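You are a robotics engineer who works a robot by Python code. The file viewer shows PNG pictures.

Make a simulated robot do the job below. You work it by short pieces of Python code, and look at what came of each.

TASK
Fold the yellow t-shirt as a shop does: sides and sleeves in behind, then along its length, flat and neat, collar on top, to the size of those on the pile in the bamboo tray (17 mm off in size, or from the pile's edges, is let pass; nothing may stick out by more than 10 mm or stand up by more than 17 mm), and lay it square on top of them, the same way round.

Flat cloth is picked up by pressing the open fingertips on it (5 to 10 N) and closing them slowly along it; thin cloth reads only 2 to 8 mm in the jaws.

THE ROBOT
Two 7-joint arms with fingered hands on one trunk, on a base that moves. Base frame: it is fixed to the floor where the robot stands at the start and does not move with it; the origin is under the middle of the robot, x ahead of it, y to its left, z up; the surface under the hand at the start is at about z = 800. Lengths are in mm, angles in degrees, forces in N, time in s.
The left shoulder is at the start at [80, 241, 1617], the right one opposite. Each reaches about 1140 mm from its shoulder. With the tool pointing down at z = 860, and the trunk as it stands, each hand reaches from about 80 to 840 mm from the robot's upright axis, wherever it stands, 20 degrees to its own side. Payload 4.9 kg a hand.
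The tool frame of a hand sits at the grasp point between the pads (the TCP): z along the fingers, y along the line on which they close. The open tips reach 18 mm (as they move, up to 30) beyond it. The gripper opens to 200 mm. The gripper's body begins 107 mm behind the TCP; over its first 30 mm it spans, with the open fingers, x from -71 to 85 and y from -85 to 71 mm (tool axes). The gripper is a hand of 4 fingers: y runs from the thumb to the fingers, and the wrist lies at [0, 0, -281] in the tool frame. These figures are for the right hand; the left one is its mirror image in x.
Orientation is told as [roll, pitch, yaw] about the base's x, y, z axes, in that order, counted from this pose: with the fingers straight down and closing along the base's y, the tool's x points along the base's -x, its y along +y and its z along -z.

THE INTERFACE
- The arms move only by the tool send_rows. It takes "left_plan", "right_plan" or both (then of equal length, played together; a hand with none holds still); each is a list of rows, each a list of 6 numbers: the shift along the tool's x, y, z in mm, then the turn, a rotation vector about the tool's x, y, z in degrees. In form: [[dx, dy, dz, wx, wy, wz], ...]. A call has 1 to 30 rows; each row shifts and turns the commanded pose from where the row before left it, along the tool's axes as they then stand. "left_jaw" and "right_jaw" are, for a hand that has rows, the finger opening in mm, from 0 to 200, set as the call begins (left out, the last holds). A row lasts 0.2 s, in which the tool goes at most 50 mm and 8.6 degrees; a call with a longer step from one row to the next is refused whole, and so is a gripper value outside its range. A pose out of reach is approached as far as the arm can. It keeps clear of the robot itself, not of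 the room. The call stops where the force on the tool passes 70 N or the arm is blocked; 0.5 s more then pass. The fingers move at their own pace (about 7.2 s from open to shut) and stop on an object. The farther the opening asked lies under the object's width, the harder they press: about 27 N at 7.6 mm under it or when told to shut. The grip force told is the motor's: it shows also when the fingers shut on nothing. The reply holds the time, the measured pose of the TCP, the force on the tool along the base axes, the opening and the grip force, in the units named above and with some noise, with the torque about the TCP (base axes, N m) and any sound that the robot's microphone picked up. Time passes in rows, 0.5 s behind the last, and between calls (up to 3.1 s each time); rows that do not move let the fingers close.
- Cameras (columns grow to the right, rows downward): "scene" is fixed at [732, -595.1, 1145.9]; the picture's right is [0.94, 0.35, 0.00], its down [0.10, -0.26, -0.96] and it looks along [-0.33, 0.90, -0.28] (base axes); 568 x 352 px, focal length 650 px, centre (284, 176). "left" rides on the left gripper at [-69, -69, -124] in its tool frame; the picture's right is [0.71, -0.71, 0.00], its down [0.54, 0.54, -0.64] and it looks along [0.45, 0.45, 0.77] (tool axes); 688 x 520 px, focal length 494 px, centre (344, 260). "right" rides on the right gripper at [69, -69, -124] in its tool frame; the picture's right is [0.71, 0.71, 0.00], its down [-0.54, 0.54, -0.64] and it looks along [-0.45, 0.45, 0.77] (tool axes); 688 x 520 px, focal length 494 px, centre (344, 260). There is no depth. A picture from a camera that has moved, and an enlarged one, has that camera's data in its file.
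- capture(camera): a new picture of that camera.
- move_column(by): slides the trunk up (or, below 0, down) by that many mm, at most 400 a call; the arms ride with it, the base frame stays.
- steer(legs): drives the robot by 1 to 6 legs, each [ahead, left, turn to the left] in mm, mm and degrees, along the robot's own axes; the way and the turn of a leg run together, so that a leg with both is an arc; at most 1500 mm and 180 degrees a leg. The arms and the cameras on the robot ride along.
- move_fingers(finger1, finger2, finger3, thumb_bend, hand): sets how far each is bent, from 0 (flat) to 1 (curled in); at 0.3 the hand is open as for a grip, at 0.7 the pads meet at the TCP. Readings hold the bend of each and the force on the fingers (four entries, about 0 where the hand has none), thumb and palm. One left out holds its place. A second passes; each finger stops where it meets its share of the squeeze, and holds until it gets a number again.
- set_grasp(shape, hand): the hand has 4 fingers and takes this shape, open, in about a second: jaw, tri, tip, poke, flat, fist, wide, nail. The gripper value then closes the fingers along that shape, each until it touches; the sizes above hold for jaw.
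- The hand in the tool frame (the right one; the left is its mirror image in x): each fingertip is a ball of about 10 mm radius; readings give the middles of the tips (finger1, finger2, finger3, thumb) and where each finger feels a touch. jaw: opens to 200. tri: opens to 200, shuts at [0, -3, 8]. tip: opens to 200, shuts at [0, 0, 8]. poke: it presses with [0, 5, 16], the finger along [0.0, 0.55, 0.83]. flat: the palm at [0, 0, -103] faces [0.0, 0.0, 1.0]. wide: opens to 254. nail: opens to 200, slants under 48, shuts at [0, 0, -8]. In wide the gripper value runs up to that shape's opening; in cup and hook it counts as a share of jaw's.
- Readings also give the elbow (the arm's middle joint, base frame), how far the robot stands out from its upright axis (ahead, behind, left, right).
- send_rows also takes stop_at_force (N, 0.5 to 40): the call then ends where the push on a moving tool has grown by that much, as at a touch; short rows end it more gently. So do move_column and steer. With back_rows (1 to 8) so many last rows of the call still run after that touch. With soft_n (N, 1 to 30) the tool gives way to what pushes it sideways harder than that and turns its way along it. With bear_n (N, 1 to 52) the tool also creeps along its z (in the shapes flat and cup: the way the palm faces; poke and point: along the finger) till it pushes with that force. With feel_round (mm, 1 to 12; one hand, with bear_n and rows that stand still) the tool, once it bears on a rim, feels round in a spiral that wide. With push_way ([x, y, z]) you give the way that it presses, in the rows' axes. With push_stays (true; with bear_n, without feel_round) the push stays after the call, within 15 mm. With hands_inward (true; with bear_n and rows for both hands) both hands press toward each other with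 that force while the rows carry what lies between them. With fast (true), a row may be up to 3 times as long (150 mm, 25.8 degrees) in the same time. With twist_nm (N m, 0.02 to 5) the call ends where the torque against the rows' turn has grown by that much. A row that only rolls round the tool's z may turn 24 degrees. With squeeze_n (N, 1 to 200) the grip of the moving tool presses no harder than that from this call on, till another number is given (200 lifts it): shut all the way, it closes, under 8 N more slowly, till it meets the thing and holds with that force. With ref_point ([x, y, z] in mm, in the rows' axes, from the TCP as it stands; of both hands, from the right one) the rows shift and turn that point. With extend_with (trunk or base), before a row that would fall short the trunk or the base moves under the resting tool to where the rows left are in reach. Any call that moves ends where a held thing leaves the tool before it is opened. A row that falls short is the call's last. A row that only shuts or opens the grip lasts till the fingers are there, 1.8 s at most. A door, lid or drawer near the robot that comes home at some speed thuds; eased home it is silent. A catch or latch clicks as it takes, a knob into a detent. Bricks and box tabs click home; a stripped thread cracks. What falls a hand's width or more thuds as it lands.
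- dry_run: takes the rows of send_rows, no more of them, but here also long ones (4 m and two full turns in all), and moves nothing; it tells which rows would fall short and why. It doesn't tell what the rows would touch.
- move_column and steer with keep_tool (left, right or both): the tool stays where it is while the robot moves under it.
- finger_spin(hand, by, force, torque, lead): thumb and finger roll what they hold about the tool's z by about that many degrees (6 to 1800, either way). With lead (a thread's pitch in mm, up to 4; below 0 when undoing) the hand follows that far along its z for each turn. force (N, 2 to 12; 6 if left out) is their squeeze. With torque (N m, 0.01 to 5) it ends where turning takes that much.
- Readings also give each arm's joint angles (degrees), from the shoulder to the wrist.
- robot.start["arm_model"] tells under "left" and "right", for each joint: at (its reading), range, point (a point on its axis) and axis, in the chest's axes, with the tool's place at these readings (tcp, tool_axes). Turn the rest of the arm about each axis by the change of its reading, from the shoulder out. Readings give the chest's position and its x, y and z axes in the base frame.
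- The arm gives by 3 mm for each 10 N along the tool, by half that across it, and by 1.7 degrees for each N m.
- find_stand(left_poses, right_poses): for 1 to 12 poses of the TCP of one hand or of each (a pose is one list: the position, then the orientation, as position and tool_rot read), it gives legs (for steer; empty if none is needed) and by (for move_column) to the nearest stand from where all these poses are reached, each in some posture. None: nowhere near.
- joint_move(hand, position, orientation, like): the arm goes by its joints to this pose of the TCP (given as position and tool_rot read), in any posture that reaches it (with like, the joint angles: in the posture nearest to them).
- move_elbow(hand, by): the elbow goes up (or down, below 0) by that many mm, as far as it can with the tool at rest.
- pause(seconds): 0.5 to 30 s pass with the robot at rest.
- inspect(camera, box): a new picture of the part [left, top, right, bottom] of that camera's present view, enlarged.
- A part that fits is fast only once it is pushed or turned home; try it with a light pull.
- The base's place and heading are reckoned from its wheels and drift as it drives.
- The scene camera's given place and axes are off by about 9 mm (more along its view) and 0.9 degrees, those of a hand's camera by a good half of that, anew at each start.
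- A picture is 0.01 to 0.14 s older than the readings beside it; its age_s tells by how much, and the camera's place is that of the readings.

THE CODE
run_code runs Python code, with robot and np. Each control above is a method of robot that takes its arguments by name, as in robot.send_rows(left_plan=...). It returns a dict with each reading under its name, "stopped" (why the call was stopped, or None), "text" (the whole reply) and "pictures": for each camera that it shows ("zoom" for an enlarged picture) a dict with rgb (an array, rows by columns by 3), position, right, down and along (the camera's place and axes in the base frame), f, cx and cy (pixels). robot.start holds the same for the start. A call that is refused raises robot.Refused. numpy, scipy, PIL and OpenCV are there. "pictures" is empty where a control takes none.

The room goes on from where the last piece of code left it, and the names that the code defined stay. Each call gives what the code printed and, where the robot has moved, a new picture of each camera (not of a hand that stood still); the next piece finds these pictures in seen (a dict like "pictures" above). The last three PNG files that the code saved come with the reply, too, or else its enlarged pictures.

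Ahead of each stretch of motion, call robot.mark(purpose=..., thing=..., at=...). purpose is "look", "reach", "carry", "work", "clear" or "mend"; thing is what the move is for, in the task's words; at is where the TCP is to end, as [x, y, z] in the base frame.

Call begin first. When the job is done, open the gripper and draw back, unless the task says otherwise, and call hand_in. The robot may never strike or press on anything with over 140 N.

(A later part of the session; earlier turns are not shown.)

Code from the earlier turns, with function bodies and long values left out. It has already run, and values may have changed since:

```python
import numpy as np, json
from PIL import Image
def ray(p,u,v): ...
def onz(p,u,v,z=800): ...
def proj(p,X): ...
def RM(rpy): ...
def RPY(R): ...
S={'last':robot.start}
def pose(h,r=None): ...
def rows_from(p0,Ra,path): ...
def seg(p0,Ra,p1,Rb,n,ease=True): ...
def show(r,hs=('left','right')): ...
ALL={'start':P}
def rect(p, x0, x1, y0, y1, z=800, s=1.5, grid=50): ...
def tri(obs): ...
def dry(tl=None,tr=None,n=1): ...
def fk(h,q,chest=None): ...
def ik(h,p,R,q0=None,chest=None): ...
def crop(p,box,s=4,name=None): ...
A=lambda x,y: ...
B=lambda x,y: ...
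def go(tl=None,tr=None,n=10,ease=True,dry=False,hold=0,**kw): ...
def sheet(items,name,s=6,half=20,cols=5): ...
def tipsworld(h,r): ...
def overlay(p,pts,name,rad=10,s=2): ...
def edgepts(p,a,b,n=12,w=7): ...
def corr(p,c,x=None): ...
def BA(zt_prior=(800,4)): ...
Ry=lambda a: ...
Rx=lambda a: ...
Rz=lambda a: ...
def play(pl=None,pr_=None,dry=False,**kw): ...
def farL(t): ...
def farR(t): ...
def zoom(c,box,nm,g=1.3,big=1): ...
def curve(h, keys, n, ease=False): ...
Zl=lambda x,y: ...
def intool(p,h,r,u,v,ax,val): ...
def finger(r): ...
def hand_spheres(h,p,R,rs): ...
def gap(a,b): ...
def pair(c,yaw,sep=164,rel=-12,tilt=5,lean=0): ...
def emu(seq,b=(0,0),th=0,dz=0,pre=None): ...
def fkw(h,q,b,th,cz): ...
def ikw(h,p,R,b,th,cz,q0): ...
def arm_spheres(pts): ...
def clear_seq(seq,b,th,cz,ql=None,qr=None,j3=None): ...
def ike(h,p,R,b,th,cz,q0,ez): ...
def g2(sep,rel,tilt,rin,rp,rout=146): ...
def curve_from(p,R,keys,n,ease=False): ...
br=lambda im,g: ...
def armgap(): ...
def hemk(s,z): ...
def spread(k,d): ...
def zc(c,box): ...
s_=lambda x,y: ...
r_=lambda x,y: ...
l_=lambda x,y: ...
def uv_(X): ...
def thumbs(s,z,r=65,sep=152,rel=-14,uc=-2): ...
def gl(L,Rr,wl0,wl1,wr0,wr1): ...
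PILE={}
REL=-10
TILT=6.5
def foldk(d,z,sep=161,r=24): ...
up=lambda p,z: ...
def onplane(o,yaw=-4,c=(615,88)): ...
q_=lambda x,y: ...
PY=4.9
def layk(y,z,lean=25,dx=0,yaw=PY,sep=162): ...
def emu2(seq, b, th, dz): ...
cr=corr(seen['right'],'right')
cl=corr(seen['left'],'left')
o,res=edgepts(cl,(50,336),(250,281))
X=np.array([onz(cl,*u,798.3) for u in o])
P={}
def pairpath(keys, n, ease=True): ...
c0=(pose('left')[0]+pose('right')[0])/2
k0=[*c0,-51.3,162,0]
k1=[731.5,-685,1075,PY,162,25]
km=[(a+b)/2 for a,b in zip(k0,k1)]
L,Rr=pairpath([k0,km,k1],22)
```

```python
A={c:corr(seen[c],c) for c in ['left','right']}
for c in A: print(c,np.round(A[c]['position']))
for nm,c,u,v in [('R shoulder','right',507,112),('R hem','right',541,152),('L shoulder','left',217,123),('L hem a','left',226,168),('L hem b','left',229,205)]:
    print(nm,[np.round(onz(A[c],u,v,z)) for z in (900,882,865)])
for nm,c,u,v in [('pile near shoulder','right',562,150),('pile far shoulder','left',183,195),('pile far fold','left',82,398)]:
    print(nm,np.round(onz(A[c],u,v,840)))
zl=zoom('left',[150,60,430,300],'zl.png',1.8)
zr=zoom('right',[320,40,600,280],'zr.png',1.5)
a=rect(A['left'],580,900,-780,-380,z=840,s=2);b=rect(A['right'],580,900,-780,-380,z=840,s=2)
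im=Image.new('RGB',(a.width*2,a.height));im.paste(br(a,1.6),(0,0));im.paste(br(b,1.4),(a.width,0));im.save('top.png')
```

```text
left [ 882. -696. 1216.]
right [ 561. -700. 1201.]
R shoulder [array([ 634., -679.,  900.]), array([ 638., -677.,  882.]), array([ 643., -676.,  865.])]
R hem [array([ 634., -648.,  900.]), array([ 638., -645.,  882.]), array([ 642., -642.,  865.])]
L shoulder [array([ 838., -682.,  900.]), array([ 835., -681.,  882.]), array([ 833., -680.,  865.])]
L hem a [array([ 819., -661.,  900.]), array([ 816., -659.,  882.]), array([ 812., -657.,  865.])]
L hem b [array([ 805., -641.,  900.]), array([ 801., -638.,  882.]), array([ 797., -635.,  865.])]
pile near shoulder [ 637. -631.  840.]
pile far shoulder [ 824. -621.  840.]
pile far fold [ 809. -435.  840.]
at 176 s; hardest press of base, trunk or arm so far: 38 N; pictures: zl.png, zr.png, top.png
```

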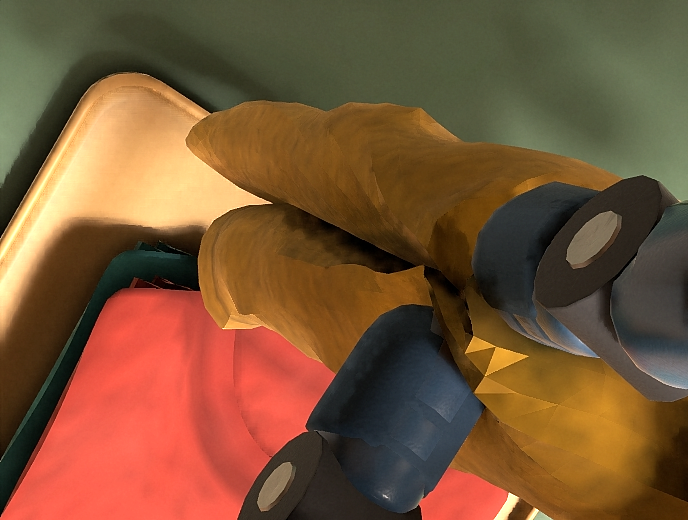

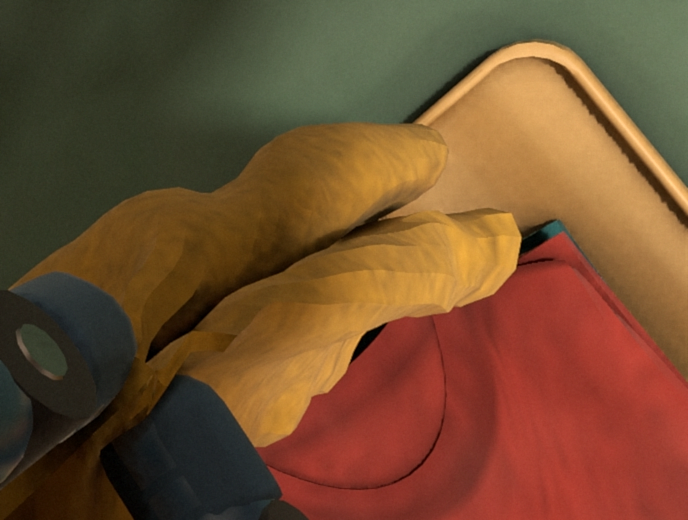

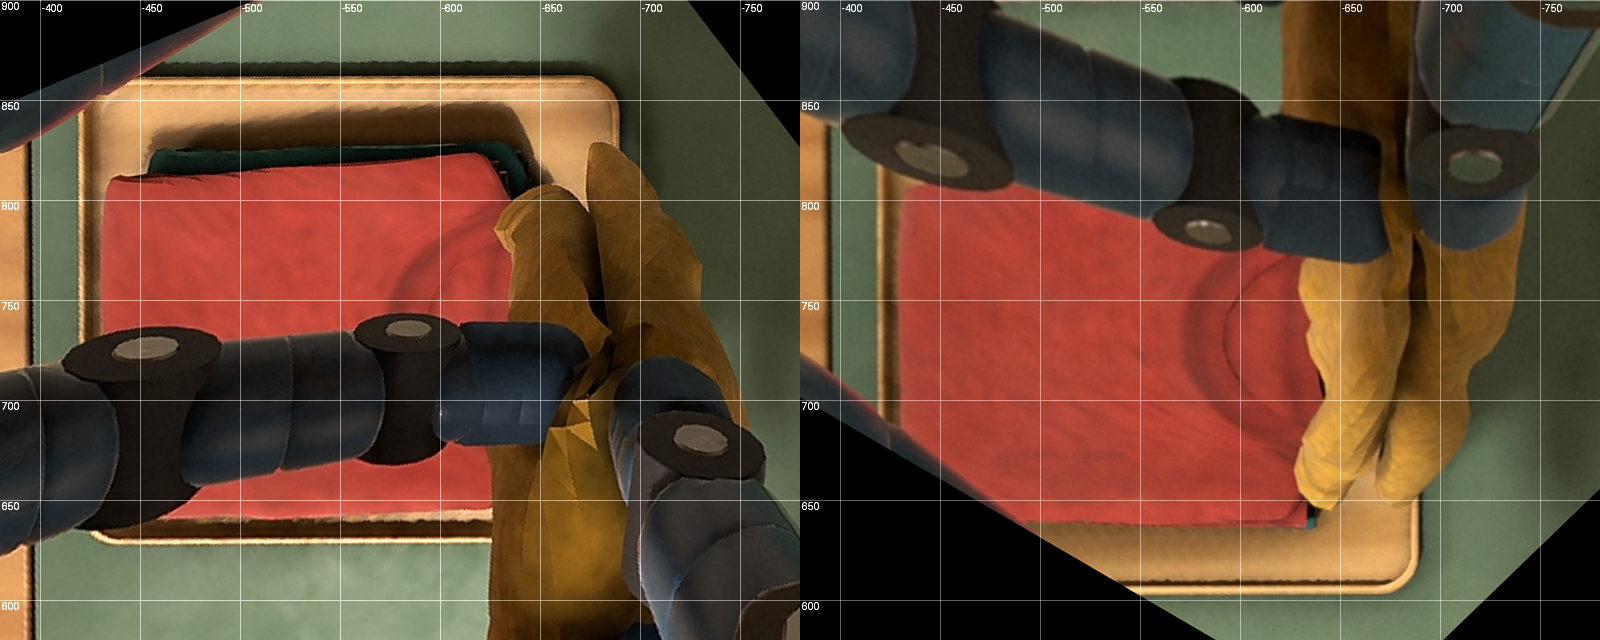

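```python
def K(y,z,lean=25,dx=0,yaw=PY,sep=162): return [724+(-450-y)*0.032+dx,y,z,yaw,sep,lean]
L,Rr=pairpath([K(-685,1075),K(-703,1050,dx=-1),K(-703,1020,dx=-1)],8)
robot.mark(purpose='carry',thing='folded yellow t-shirt onto the pile',at=[724,-456,868])
r=play(L,Rr)
armgap()
def views(tag='',x0=580,x1=900,y0=-780,y1=-380,z=840,src=None):
    src=src or seen
    A={c:corr(src[c],c) for c in ['left','right']}
    a=rect(A['left'],x0,x1,y0,y1,z=z,s=2);b=rect(A['right'],x0,x1,y0,y1,z=z,s=2)
    im=Image.new('RGB',(a.width*2,a.height));im.paste(br(a,1.6),(0,0));im.paste(br(b,1.4),(a.width,0));im.save('top'+tag+'.png')
    return A
def caps(): return {c:robot.capture(camera=c)['pictures'][c] for c in ['left','right']}
zl=zoom('left',[130,40,430,300],'zl.png',1.8)
zr=zoom('right',[320,20,620,280],'zr.png',1.5)
```

```text
t 178.2 stopped None
left pos [811.7, -697.2, 1020.2] rot [-26.0, 1.6, -6.9] F [0.0, -2.6, 1.0] w 9.7 gf 9.1 ff [0.1, 0.1, 0.0, 0.0, 0.1, 0.1] 
   tips [[-115.8, 0.1, 6.5], [0.0, 4.1, 6.6], [115.8, 0.0, 7.1], [0.6, -19.2, 8.2]] q [25.7, 62.2, -60.4, 42.1, 68.8, -67.7, 137.4]
right pos [650.0, -709.7, 1019.7] rot [-23.7, -9.8, -1.3] F [-1.0, 0.2, 0.7] w 0.0 gf 9.1 ff [0.1, 0.0, 0.1, 0.0, 0.0, 0.1] 
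   tips [[116.6, 0.3, 7.4], [-0.2, 12.6, 8.3], [-115.1, -0.1, 6.6], [0.2, -8.0, 9.6]] q [-5.1, 73.0, -94.5, 52.9, 52.2, -74.1, -67.8]
gaps: Larm 124 Rarm 351 hands 4 elbows [583.0, -239.0, 1327.0] [203.0, -634.0, 1383.0] chest [-2.8, -158.1, 1517.1]
at 179 s; hardest press of base, trunk or arm so far: 38 N; pictures: scene, right, left, zl.png, zr.png
```

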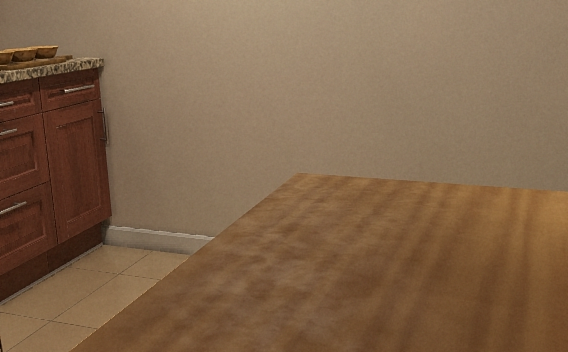

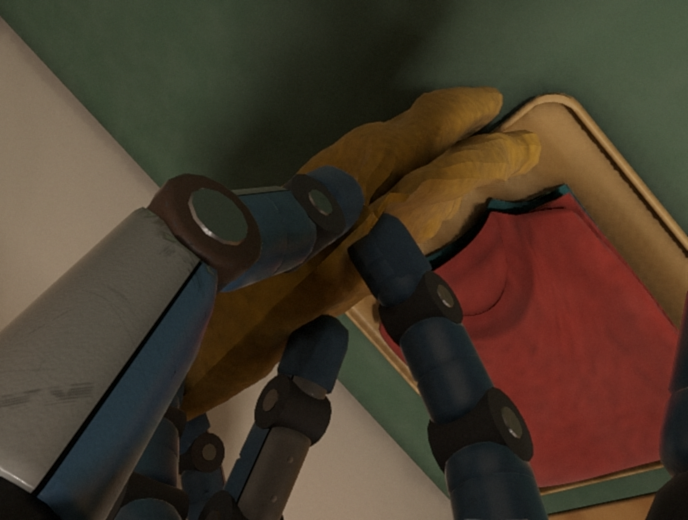

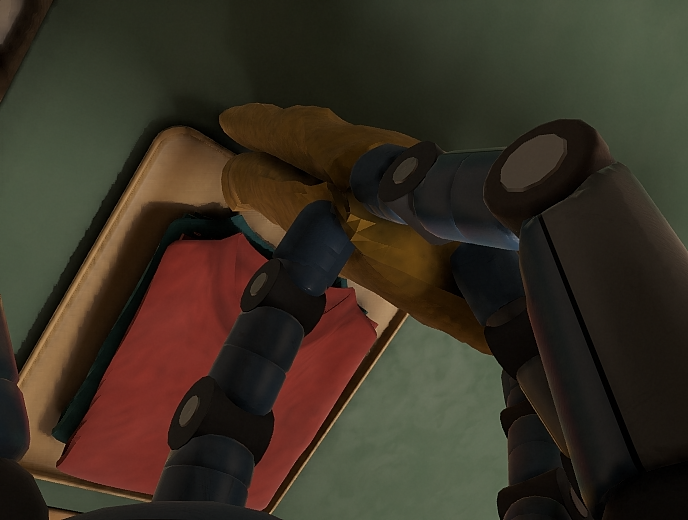

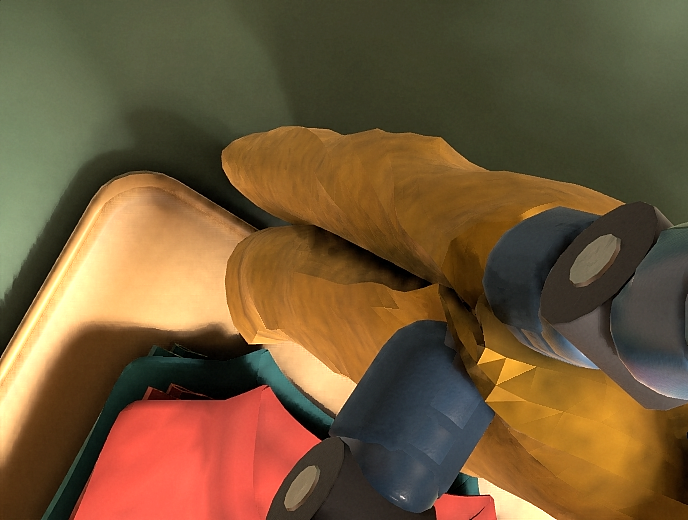

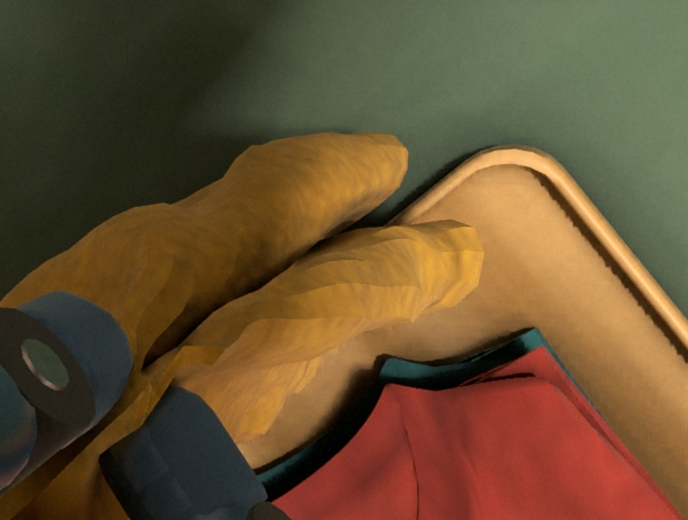

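```python
A=views('_pile',z=838);PILEPICS=dict(A)
print('tip near',tri([(A['right'],320+387*300/688,20+387*260/520*(520/596.3) if False else 20+387*300/688)]+[(A['left'],353,287)]))
# zoom pictures carry their own camera data
ZL=corr(zl,'left');ZR=corr(zr,'right')
for nm,p,u,v,z in [('red tip far',ZL,268,386,838),('red shoulder far',ZL,130,403,838),('green tip far',ZL,266,349,825),('green shoulder far',ZL,135,360,825),
                 ('red tip near',ZR,388,387,838),('red shoulder near',ZR,545,376,840),('red low shoulder near',ZR,545,348,830),('green tip near',ZR,387,357,825),('green shoulder near',ZR,535,329,822)]:
    print(nm,np.round(onz(p,u,v,z)))
print(tri([(ZR,388,387),(ZL,495,501)]))
for nm,p,u,v in [('R shoulder',ZR,408,160),('R hem',ZR,483,255),('L shoulder',ZL,222,155),('L hem a',ZL,228,265),('L hem b',ZL,248,342)]:
    print(nm,[np.round(onz(p,u,v,z)) for z in (845,827,810)])
```

```text
tip near (array([ 679.5, -654.4,  820. ]), [6.0, 6.0])
red tip far [ 786. -648.  838.]
red shoulder far [ 822. -622.  838.]
green tip far [ 790. -657.  825.]
green shoulder far [ 826. -632.  825.]
red tip near [ 681. -649.  838.]
red shoulder near [ 641. -625.  840.]
red low shoulder near [ 638. -630.  830.]
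green tip near [ 680. -655.  825.]
green shoulder near [ 639. -635.  822.]
(array([ 683.1, -648.8,  833.3]), [0.6, 0.6])
R shoulder [array([ 631., -702.,  845.]), array([ 635., -701.,  827.]), array([ 639., -701.,  810.])]
R hem [array([ 632., -667.,  845.]), array([ 636., -664.,  827.]), array([ 640., -661.,  810.])]
L shoulder [array([ 838., -705.,  845.]), array([ 835., -705.,  827.]), array([ 833., -705.,  810.])]
L hem a [array([ 820., -678.,  845.]), array([ 816., -676.,  827.]), array([ 813., -674.,  810.])]
L hem b [array([ 802., -659.,  845.]), array([ 797., -656.,  827.]), array([ 793., -653.,  810.])]
at 179 s; hardest press of base, trunk or arm so far: 38 N; pictures: top_pile.png
```

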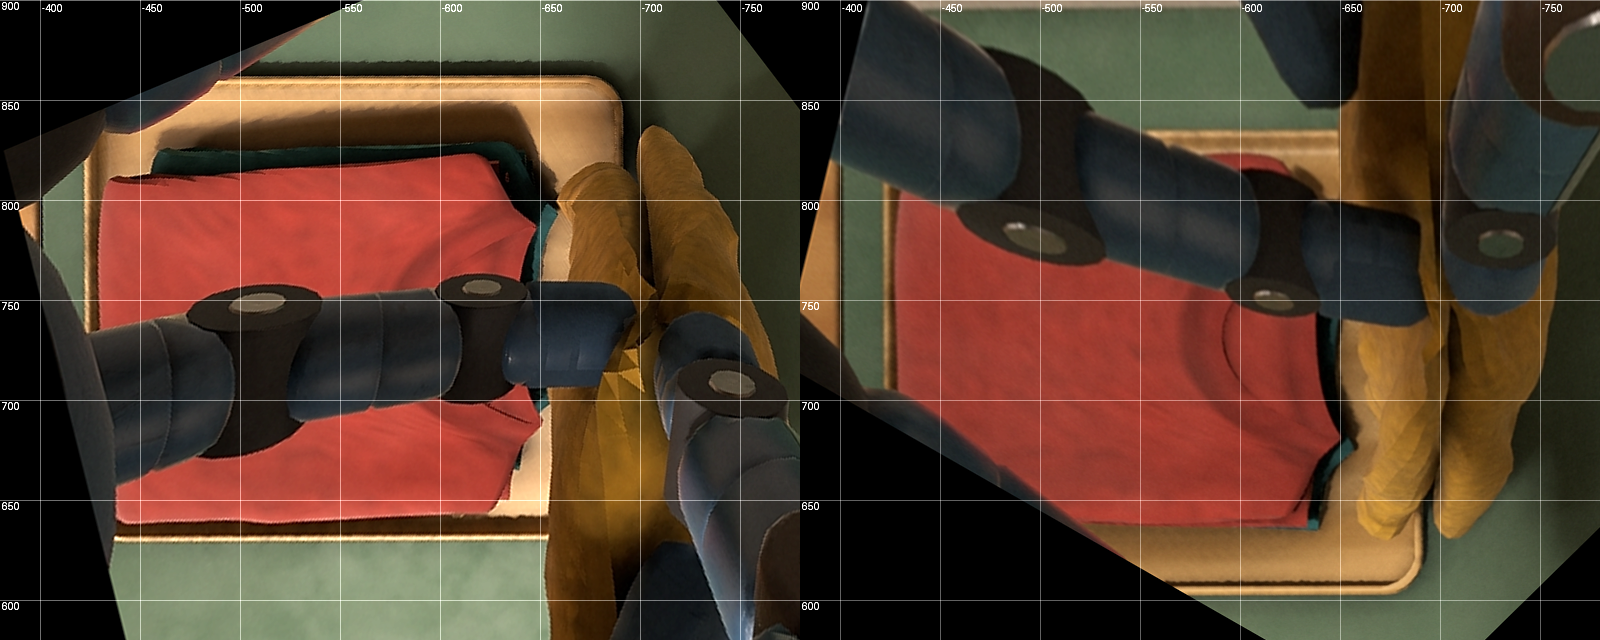

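```python
L,Rr=pairpath([K(-703,1020,dx=-1),K(-650,1014,dx=-2),K(-595,993,dx=-2)],11)
r=play(L,Rr)
armgap()
zl=zoom('left',[130,20,430,280],'zl.png',1.8)
zr=zoom('right',[300,0,600,260],'zr.png',1.5)
```

```text
t 181.6 stopped None
left pos [807.1, -586.7, 992.9] rot [-25.6, 1.9, -6.9] F [-0.1, -1.8, -0.7] w 9.7 gf 8.6 ff [0.0, 0.0, 0.0, 0.1, 0.0, 0.0] 
   tips [[-115.8, 0.1, 6.5], [0.0, 4.1, 6.6], [115.8, 0.0, 7.1], [0.6, -19.2, 8.2]] q [42.7, 53.4, -64.8, 63.1, 63.9, -72.7, 140.3]
right pos [646.5, -601.9, 994.0] rot [-23.9, -10.3, -1.3] F [1.2, 3.7, 0.1] w 0.0 gf 8.6 ff [0.1, 0.0, 0.0, 0.0, 0.0, 0.0] 
   tips [[116.6, 0.3, 7.4], [-0.2, 12.6, 8.3], [-115.1, -0.1, 6.6], [0.2, -8.0, 9.6]] q [-9.3, 70.4, -95.7, 59.4, 48.8, -77.9, -56.8]
gaps: Larm 128 Rarm 321 hands 6 elbows [586.0, -124.0, 1265.0] [216.0, -604.0, 1364.0] chest [-2.8, -156.7, 1517.8]
at 182 s; hardest press of base, trunk or arm so far: 38 N; pictures: scene, right, left, zl.png, zr.png
```

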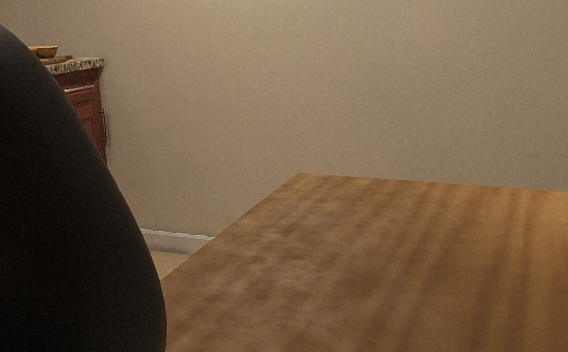

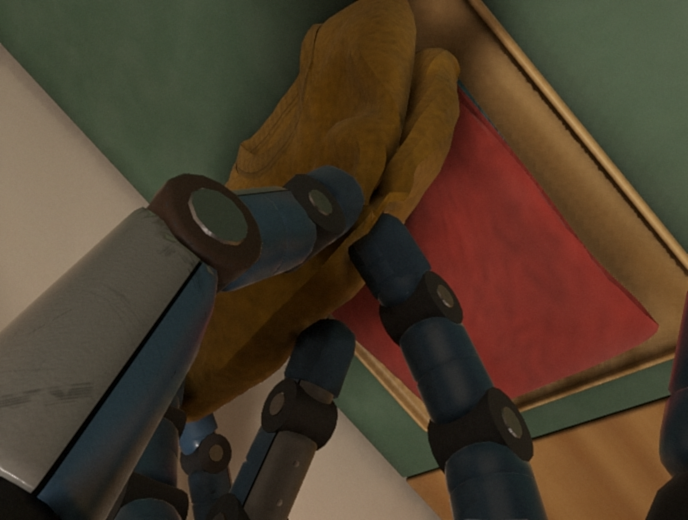

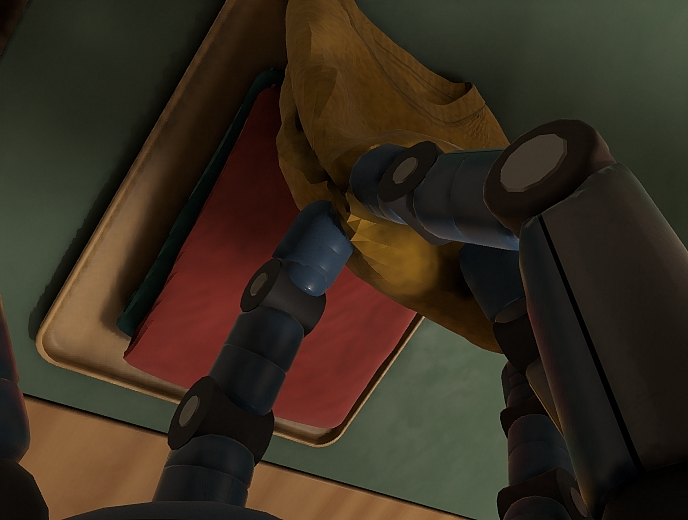

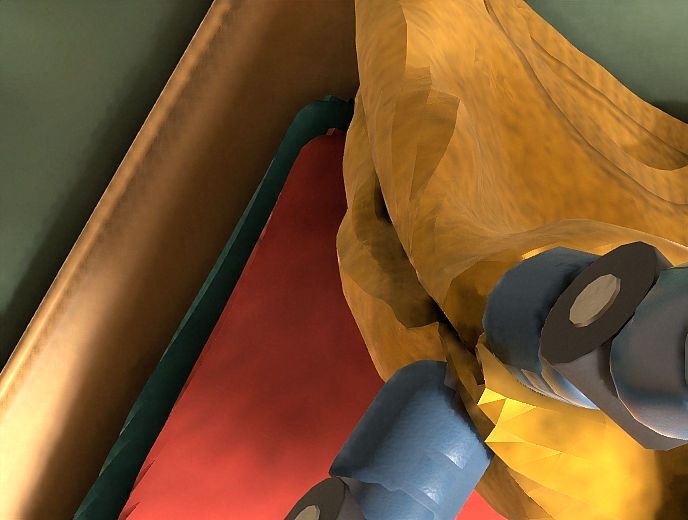

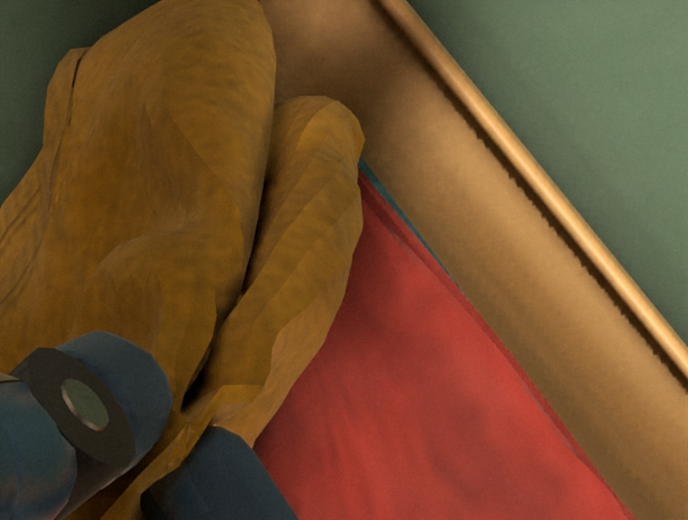

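```python
A=views('',z=835)
print(tri([(A['right'],316,25),(A['left'],472,85)]))
print([np.round(onz(A['right'],243,145,z)) for z in (840,825,810)])
zl=zoom('left',[260,0,520,200],'zl.png',1.8)
zr=zoom('right',[220,0,480,200],'zr.png',1.8)
```

```text
(array([ 691.4, -711.6,  802.7]), [0.8, 0.8])
[array([ 774., -689.,  840.]), array([ 785., -693.,  825.]), array([ 797., -697.,  810.])]
at 182 s; hardest press of base, trunk or arm so far: 38 N; pictures: top.png, zl.png, zr.png
```

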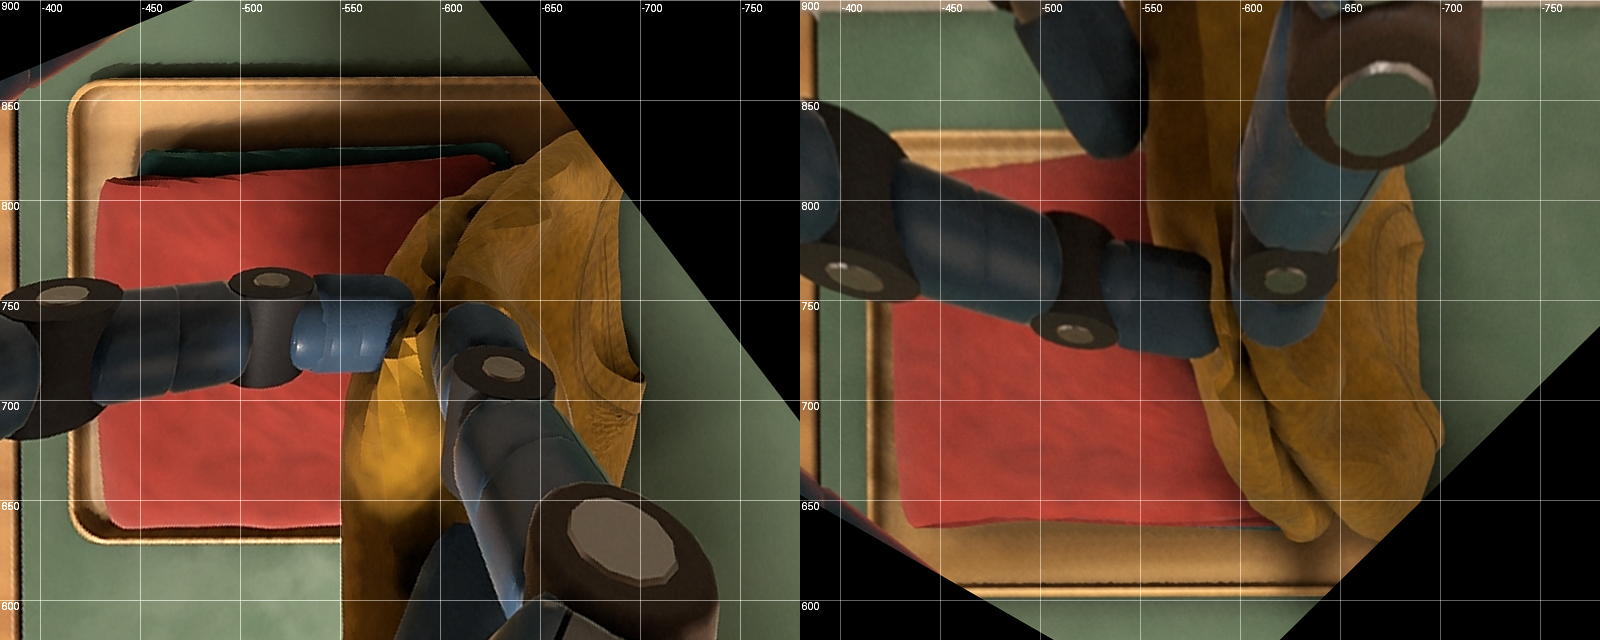

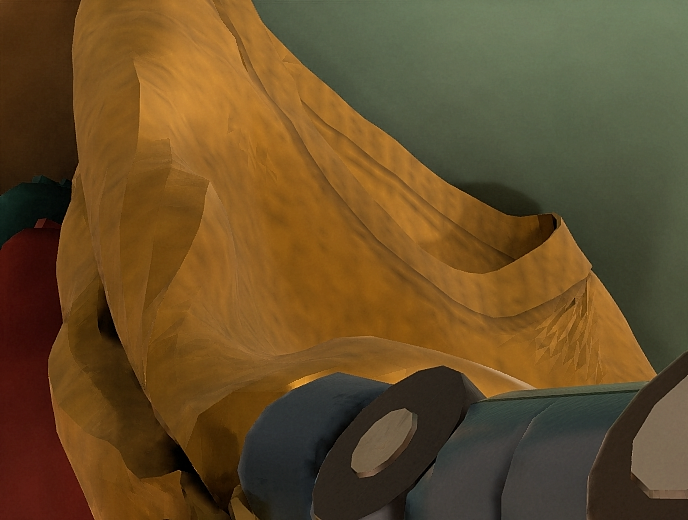

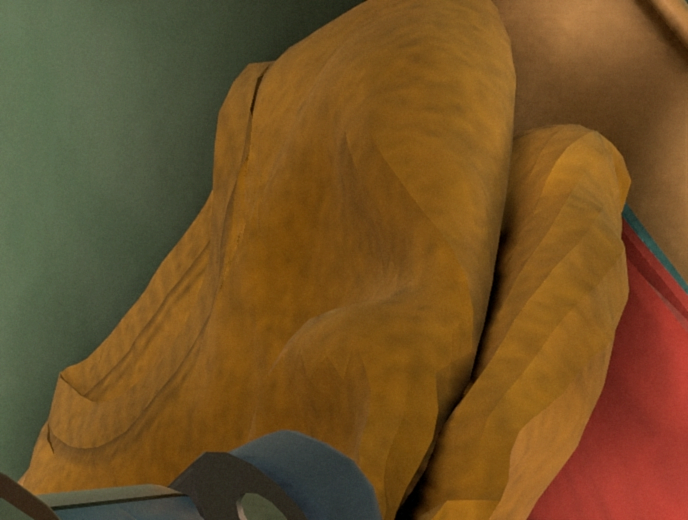

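```python
zl=zoom('left',[290,130,560,400],'zl.png',2.0)
zr=zoom('right',[140,150,420,440],'zr.png',2.4)
for ln in (35,45,55):
    L,Rr=pairpath([K(-595,993,dx=-2),K(-530,935,lean=(25+ln)/2,dx=-2),K(-452,872,lean=ln,dx=-2)],16)
    print(ln);play(L,Rr,dry=True)
```

```text
35
every row is in reach
left fingertips at the last pose, as now bent (base frame): [[919.0, -463.0, 869.0], [804.0, -446.0, 865.0], [690.0, -435.0, 865.0], [801.0, -466.0, 877.0]]
right fingertips at the last pose, as now bent (base frame): [[529.0, -463.0, 844.0], [644.0, -452.0, 859.0], [756.0, -462.0, 889.0], [642.0, -470.0, 869.0]]
45
every row is in reach
left fingertips at the last pose, as now bent (base frame): [[919.0, -464.0, 873.0], [804.0, -447.0, 865.0], [690.0, -437.0, 862.0], [801.0, -465.0, 881.0]]
right fingertips at the last pose, as now bent (base frame): [[529.0, -468.0, 844.0], [644.0, -455.0, 858.0], [756.0, -459.0, 891.0], [642.0, -471.0, 871.0]]
55
right hand would fall short: row 14, 15, 16 (row 14: the arm is stretched; short by 10.0 mm and 1.0 degrees; the last pose is in reach with the trunk moved by -50.0 mm; with extend_with the robot looks for a place from which the rows are in reach)
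left fingertips at the last pose, as now bent (base frame): [[919.0, -463.0, 878.0], [805.0, -448.0, 865.0], [690.0, -439.0, 858.0], [801.0, -463.0, 884.0]]
right fingertips at the last pose, as now bent (base frame): [[530.0, -472.0, 844.0], [645.0, -457.0, 857.0], [756.0, -456.0, 892.0], [642.0, -471.0, 874.0]]
at 182 s; hardest press of base, trunk or arm so far: 38 N; pictures: scene, zl.png, zr.png
```

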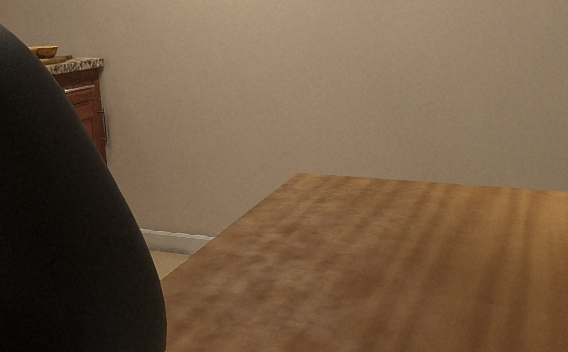

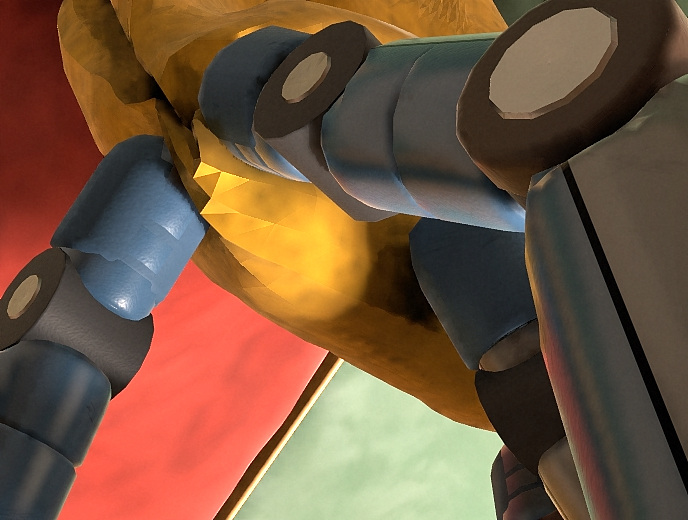

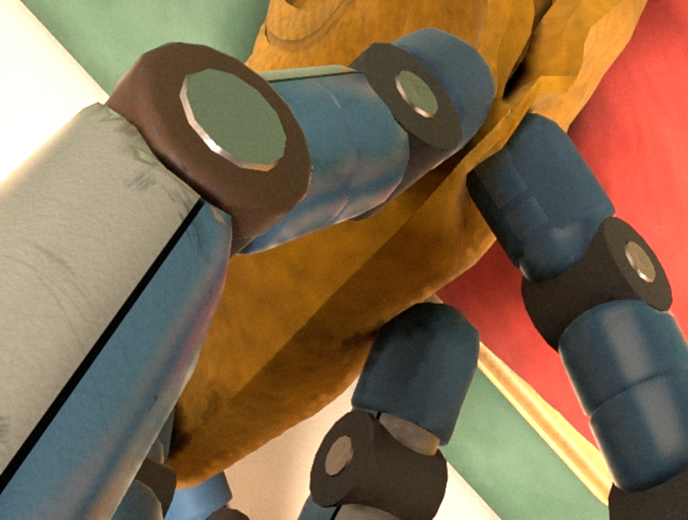

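```python
def emu(L,Rr,wl=10,wr=0,step=2):
    r=S['last'];b=r['robot x, y, heading'][:2];th=r['robot x, y, heading'][2];cz=r['chest position'][2]
    q={h:np.array(r[h+'_joint angles'],float) for h in ['left','right']}
    for i,(l,rr) in enumerate(zip(L,Rr)):
        out={}
        for h,t in (('left',l),('right',rr)):
            res=ikw(h,t[0],t[1],b,th,cz,q[h]);q[h]=res[0] if isinstance(res,tuple) else res
            out[h]=fkw(h,q[h],b,th,cz)
        if i%step==step-1 or i==len(L)-1:
            HL=hand_spheres('left',*l,[115,wl/2+10]*2);HR=hand_spheres('right',*rr,[115,wr/2+10]*2)
            aL=arm_spheres(out['left'][2]);aR=arm_spheres(out['right'][2])
            print(i,'err',[round(np.linalg.norm(out[h][0]-t[0])) for h,t in (('left',l),('right',rr))],'Larm',round(gap(aL,np.r_[HR,aR])),'Rarm',round(gap(aR,HL)),'hands',round(gap(HL,HR)),'lowest',round((HL[:,2]-HL[:,3]).min()),round((HR[:,2]-HR[:,3]).min()),'armlow',round((aL[:,2]-aL[:,3]).min()),round((aR[:,2]-aR[:,3]).min()),np.round(q['left']),np.round(q['right']))
L,Rr=pairpath([K(-595,993,dx=-2),K(-530,935,lean=35,dx=-2),K(-452,872,lean=45,dx=-2),K(-390,880,lean=45,dx=-2),K(-350,960,lean=30,dx=-2)],24)
emu(L,Rr)
```

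```text
1 err [10, 12] Larm 120 Rarm 152 hands 5 lowest 958 947 armlow 1204 1206 [ 44.  52. -64.  62.  64. -70. 137.] [-13.  70. -96.  54.  48. -77. -57.]
3 err [5, 9] Larm 114 Rarm 154 hands 5 lowest 942 931 armlow 1182 1175 [ 47.  49. -64.  64.  64. -69. 134.] [-16.  68. -97.  53.  46. -77. -54.]
5 err [10, 8] Larm 109 Rarm 155 hands 5 lowest 923 912 armlow 1145 1149 [ 51.  45. -64.  65.  64. -67. 130.] [-19.  67. -99.  50.  44. -77. -51.]
7 err [7, 8] Larm 94 Rarm 157 hands 5 lowest 897 887 armlow 1110 1110 [ 55.  41. -64.  66.  66. -64. 124.] [ -25.   65. -101.   45.   42.  -77.  -48.]
9 err [8, 7] Larm 85 Rarm 157 hands 5 lowest 861 853 armlow 1070 1061 [ 60.  37. -63.  65.  70. -61. 113.] [ -36.   62. -102.   32.   41.  -75.  -46.]
11 err [6, 9] Larm 70 Rarm 160 hands 5 lowest 840 834 armlow 1036 1033 [ 64.  34. -63.  64.  73. -61. 106.] [-51.  59. -99.  11.  43. -69. -49.]
13 err [12, 6] Larm 72 Rarm 163 hands 5 lowest 842 836 armlow 1045 1034 [ 69.  33. -63.  67.  72. -64. 105.] [-53.  59. -98.  11.  42. -70. -48.]
15 err [4, 8] Larm 58 Rarm 158 hands 5 lowest 846 840 armlow 1045 1049 [ 72.  32. -64.  69.  71. -66. 104.] [-55.  60. -96.  11.  42. -71. -48.]
17 err [13, 8] Larm 48 Rarm 161 hands 5 lowest 857 850 armlow 1052 1050 [ 75.  31. -65.  72.  70. -69. 105.] [-56.  60. -95.  11.  42. -73. -48.]
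19 err [4, 14] Larm 51 Rarm 140 hands 5 lowest 884 875 armlow 1097 1095 [ 77.  33. -66.  77.  66. -73. 112.] [-61.  63. -91.   2.  47. -70. -54.]
21 err [4, 18] Larm 49 Rarm 126 hands 5 lowest 913 902 armlow 1110 1123 [ 77.  35. -67.  81.  62. -78. 119.] [-60.  65. -89.   2.  51. -72. -58.]
23 err [11, 25] Larm 41 Rarm 113 hands 5 lowest 934 923 armlow 1119 1151 [ 76.  37. -68.  84.  60. -82. 124.] [-59.  67. -88.   2.  54. -73. -61.]
at 182 s; hardest press of base, trunk or arm so far: 38 N; pictures: none, as the robot has not moved
```

```python
def camat(h,p,R):
    m=-1 if h=='left' else 1
    return dict(position=p+R@np.array([69*m,-69,-124.]),right=R@np.array([.707,.707*m,0]),down=R@np.array([-.54*m,.54,-.64]),along=R@np.array([-.45*m,.45,.77]),f=494,cx=344,cy=260)
for y,z,ln in [(-520,925,35),(-480,890,40),(-452,872,42),(-452,872,45)]:
    k=K(y,z,lean=ln,dx=-2);a,b=pair(k[:3],k[3],sep=162,rel=REL,tilt=TILT,lean=-ln)
    for h,t in (('left',a),('right',b)):
        c=camat(h,*t)
        print(y,ln,h,np.round(c['position']),[tuple(np.round(proj(c,X)).astype(int)) for X in [(683,-652,850),(785,-652,850),(640,-625,850),(825,-622,850),(730,-570,858),(728,-520,860)]])
```

```text
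-520 35 left [ 874. -506. 1067.] [(np.int64(574), np.int64(107)), (np.int64(453), np.int64(-16)), (np.int64(593), np.int64(186)), (np.int64(360), np.int64(-20)), (np.int64(459), np.int64(191)), (np.int64(416), np.int64(279))]
-520 35 right [ 549. -515. 1051.] [(np.int64(228), np.int64(37)), (np.int64(150), np.int64(161)), (np.int64(309), np.int64(12)), (np.int64(152), np.int64(232)), (np.int64(262), np.int64(223)), (np.int64(316), np.int64(298))]
-480 40 left [ 872. -453. 1031.] [(np.int64(635), np.int64(46)), (np.int64(517), np.int64(-99)), (np.int64(656), np.int64(133)), (np.int64(425), np.int64(-114)), (np.int64(531), np.int64(126)), (np.int64(492), np.int64(223))]
-480 40 right [ 547. -465. 1013.] [(np.int64(153), np.int64(-22)), (np.int64(89), np.int64(120)), (np.int64(224), np.int64(-58)), (np.int64(92), np.int64(198)), (np.int64(183), np.int64(179)), (np.int64(233), np.int64(262))]
-452 42 left [ 871. -420. 1012.] [(np.int64(675), np.int64(-5)), (np.int64(561), np.int64(-165)), (np.int64(696), np.int64(88)), (np.int64(471), np.int64(-189)), (np.int64(580), np.int64(68)), (np.int64(543), np.int64(167))]
-452 42 right [ 545. -432.  994.] [(np.int64(103), np.int64(-69)), (np.int64(49), np.int64(85)), (np.int64(166), np.int64(-115)), (np.int64(53), np.int64(166)), (np.int64(131), np.int64(138)), (np.int64(177), np.int64(222))]
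-452 45 left [ 870. -413. 1011.] [(np.int64(655), np.int64(5)), (np.int64(540), np.int64(-146)), (np.int64(679), np.int64(93)), (np.int64(454), np.int64(-170)), (np.int64(567), np.int64(73)), (np.int64(536), np.int64(169))]
-452 45 right [ 545. -426.  992.] [(np.int64(125), np.int64(-61)), (np.int64(68), np.int64(87)), (np.int64(186), np.int64(-105)), (np.int64(69), np.int64(167)), (np.int64(143), np.int64(139)), (np.int64(184), np.int64(222))]
at 182 s; hardest press of base, trunk or arm so far: 38 N; pictures: none, as the robot has not moved
```

```python
L,Rr=pairpath([K(-595,993,dx=-2),K(-533,940,lean=34,dx=-2),K(-474,884,lean=43,dx=-2)],15)
r=play(L,Rr)
armgap()
A=views('',z=855)
```

```text
t 185.7 stopped None
left pos [804.7, -467.6, 884.5] rot [-43.2, -2.2, -7.0] F [-0.2, -3.3, -0.3] w 9.4 gf 9.1 ff [0.0, 0.1, 0.0, 0.0, 0.0, 0.1] 
   tips [[-115.8, 0.1, 6.5], [-0.2, 2.4, 5.5], [115.8, 0.0, 7.1], [0.6, -19.2, 8.2]] q [62.8, 35.4, -64.4, 67.2, 69.8, -61.4, 112.3]
right pos [642.3, -480.8, 884.0] rot [-42.2, -11.5, 1.7] F [1.5, 3.1, 0.4] w 0.0 gf 9.5 ff [0.0, 0.0, 0.0, 0.0, 0.0, 0.0] 
   tips [[116.6, 0.3, 7.4], [-0.2, 12.6, 8.3], [-115.1, -0.1, 6.6], [0.2, -8.0, 9.6]] q [-35.7, 61.3, -100.2, 34.2, 37.0, -77.2, -43.9]
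gaps: Larm 87 Rarm 424 hands 4 elbows [496.0, -18.0, 1164.0] [251.0, -417.0, 1297.0] chest [-3.1, -154.4, 1517.8]
at 186 s; hardest press of base, trunk or arm so far: 38 N; pictures: scene, right, left, top.png
```

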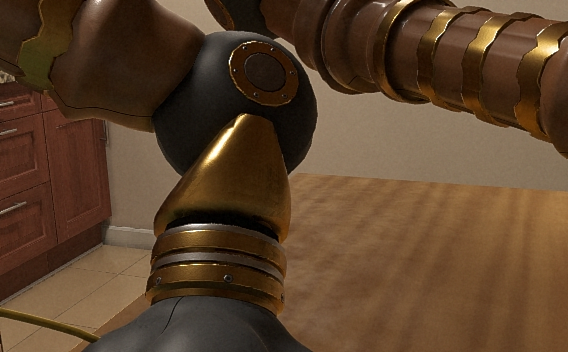

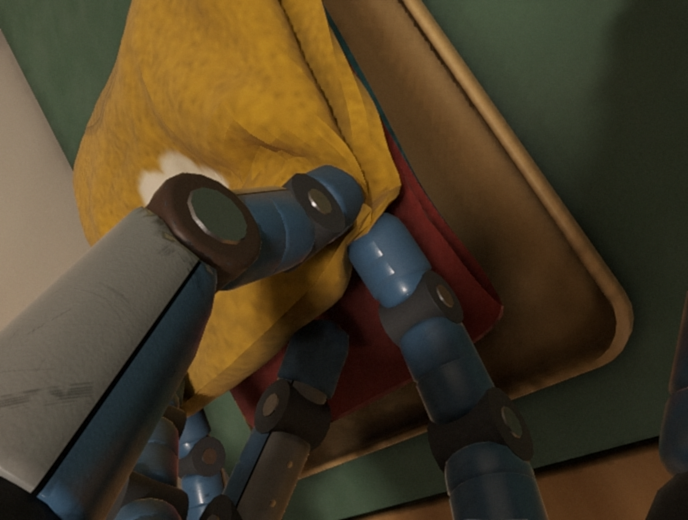

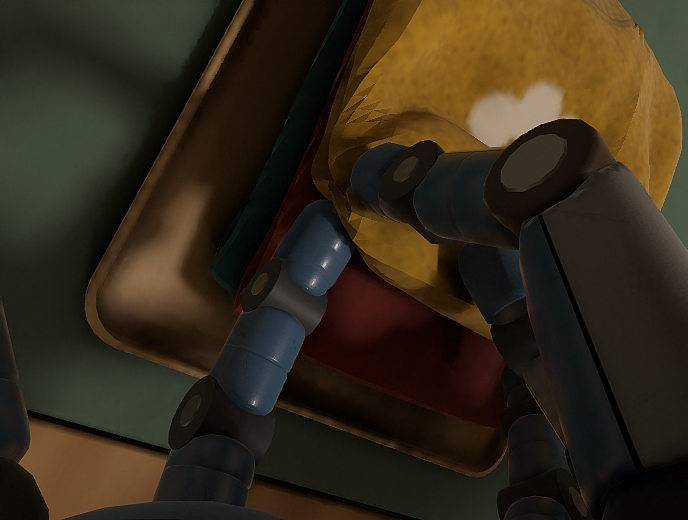

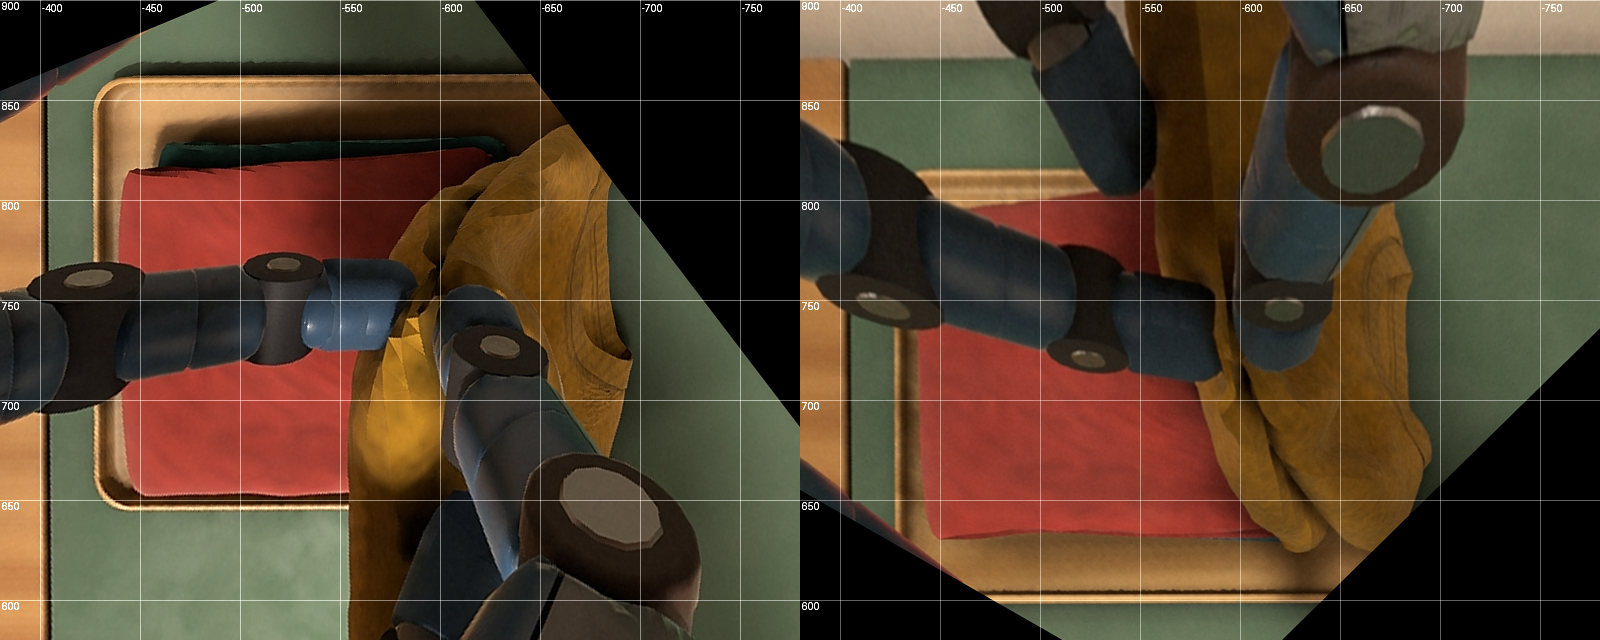

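```python
A=views('',z=860)
zl=zoom('left',[400,0,688,220],'zl.png',1.7)
zr=zoom('right',[40,0,420,290],'zr.png',1.4)
```

```text
at 186 s; hardest press of base, trunk or arm so far: 38 N; pictures: top.png, zl.png, zr.png
```

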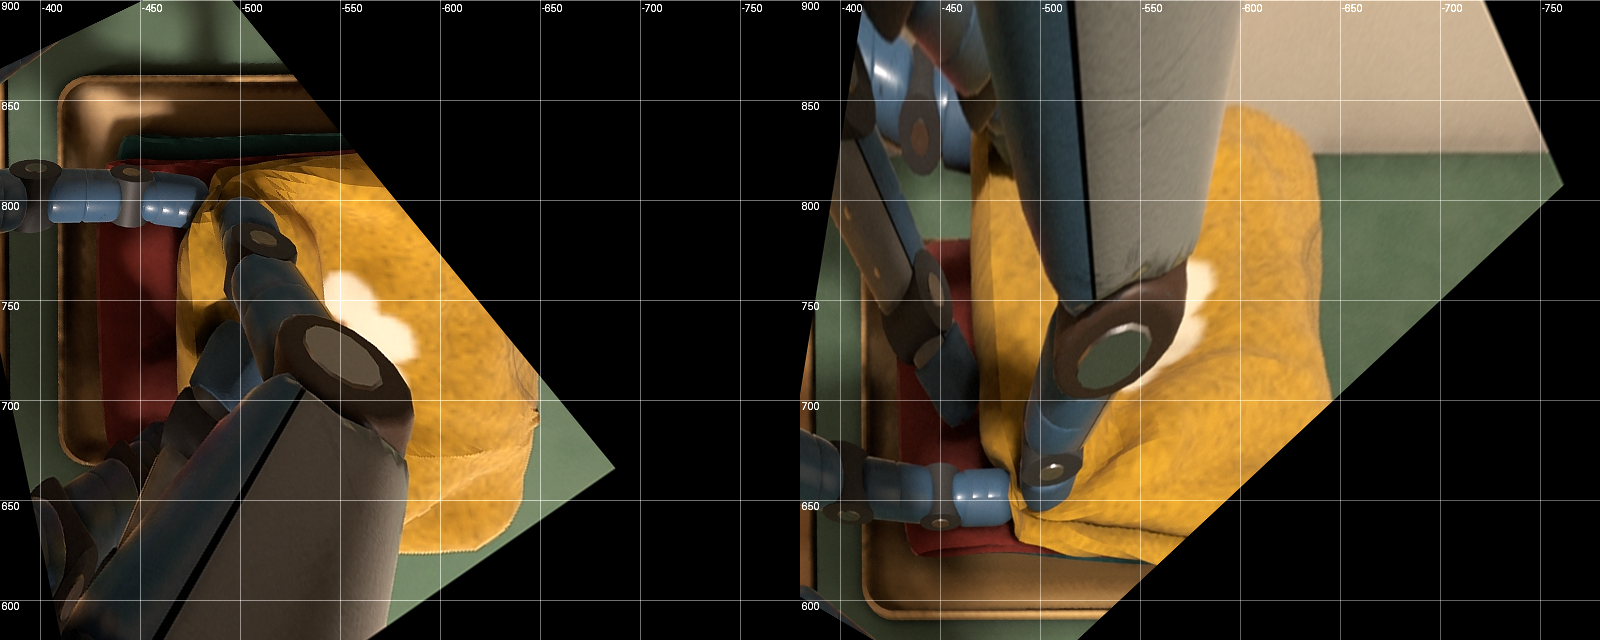

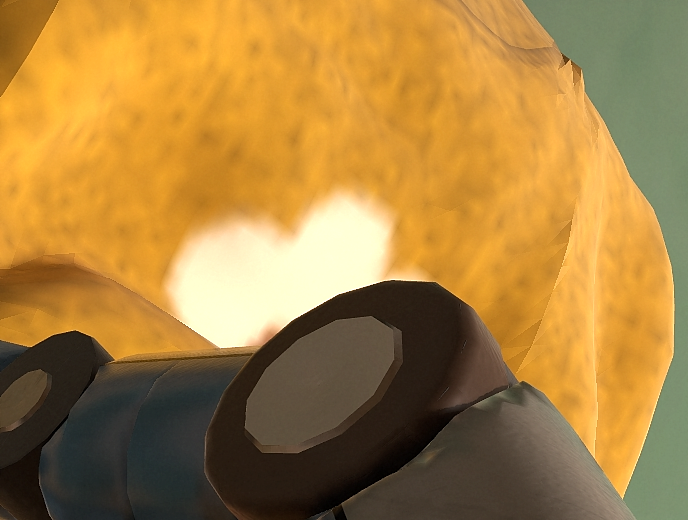

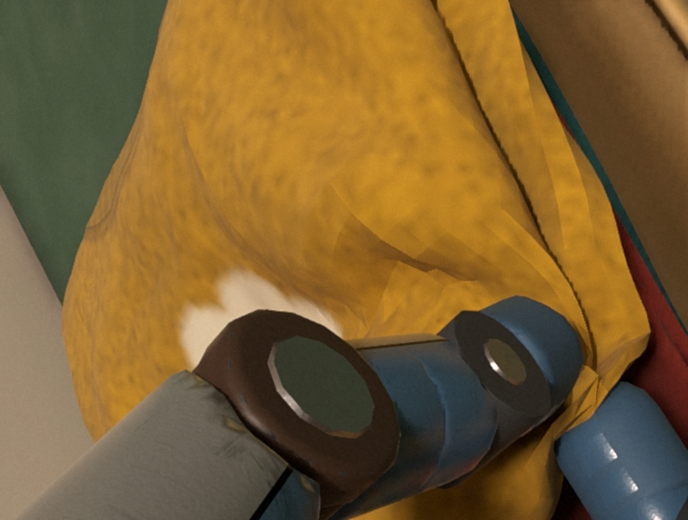

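```python
zl=zoom('left',[440,60,600,180],'zl.png',1.0)
zr=zoom('right',[100,110,260,230],'zr.png',1.0)
ZL=corr(zl,'left');ZR=corr(zr,'right')
for z in (855,865,875,885):
    print(z,'L notch',np.round(onz(A['left'],521,98,z)),'L petal1',np.round(onz(A['left'],485,97,z)),'L petal2',np.round(onz(A['left'],548,84,z)),'R notch',np.round(onz(A['right'],158,165,z)),'R p',np.round(onz(A['right'],141,180,z)),np.round(onz(A['right'],173,152,z)))
a=rect(A['left'],660,820,-620,-480,z=872,s=4,grid=20);b=rect(A['right'],660,820,-620,-480,z=872,s=4,grid=20)
im=Image.new('RGB',(a.width*2,a.height));im.paste(a,(0,0));im.paste(b,(a.width,0));im.save('top.png')
```

```text
855 L notch [ 739. -575.  855.] L petal1 [ 757. -563.  855.] L petal2 [ 728. -591.  855.] R notch [ 749. -586.  855.] R p [ 770. -591.  855.] [ 733. -582.  855.]
865 L notch [ 747. -567.  865.] L petal1 [ 764. -556.  865.] L petal2 [ 736. -582.  865.] R notch [ 736. -577.  865.] R p [ 755. -581.  865.] [ 721. -573.  865.]
875 L notch [ 755. -559.  875.] L petal1 [ 771. -549.  875.] L petal2 [ 745. -573.  875.] R notch [ 722. -568.  875.] R p [ 740. -572.  875.] [ 709. -565.  875.]
885 L notch [ 762. -552.  885.] L petal1 [ 777. -542.  885.] L petal2 [ 753. -564.  885.] R notch [ 709. -559.  885.] R p [ 725. -562.  885.] [ 696. -556.  885.]
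at 186 s; hardest press of base, trunk or arm so far: 38 N; pictures: zl.png, zr.png, top.png
```

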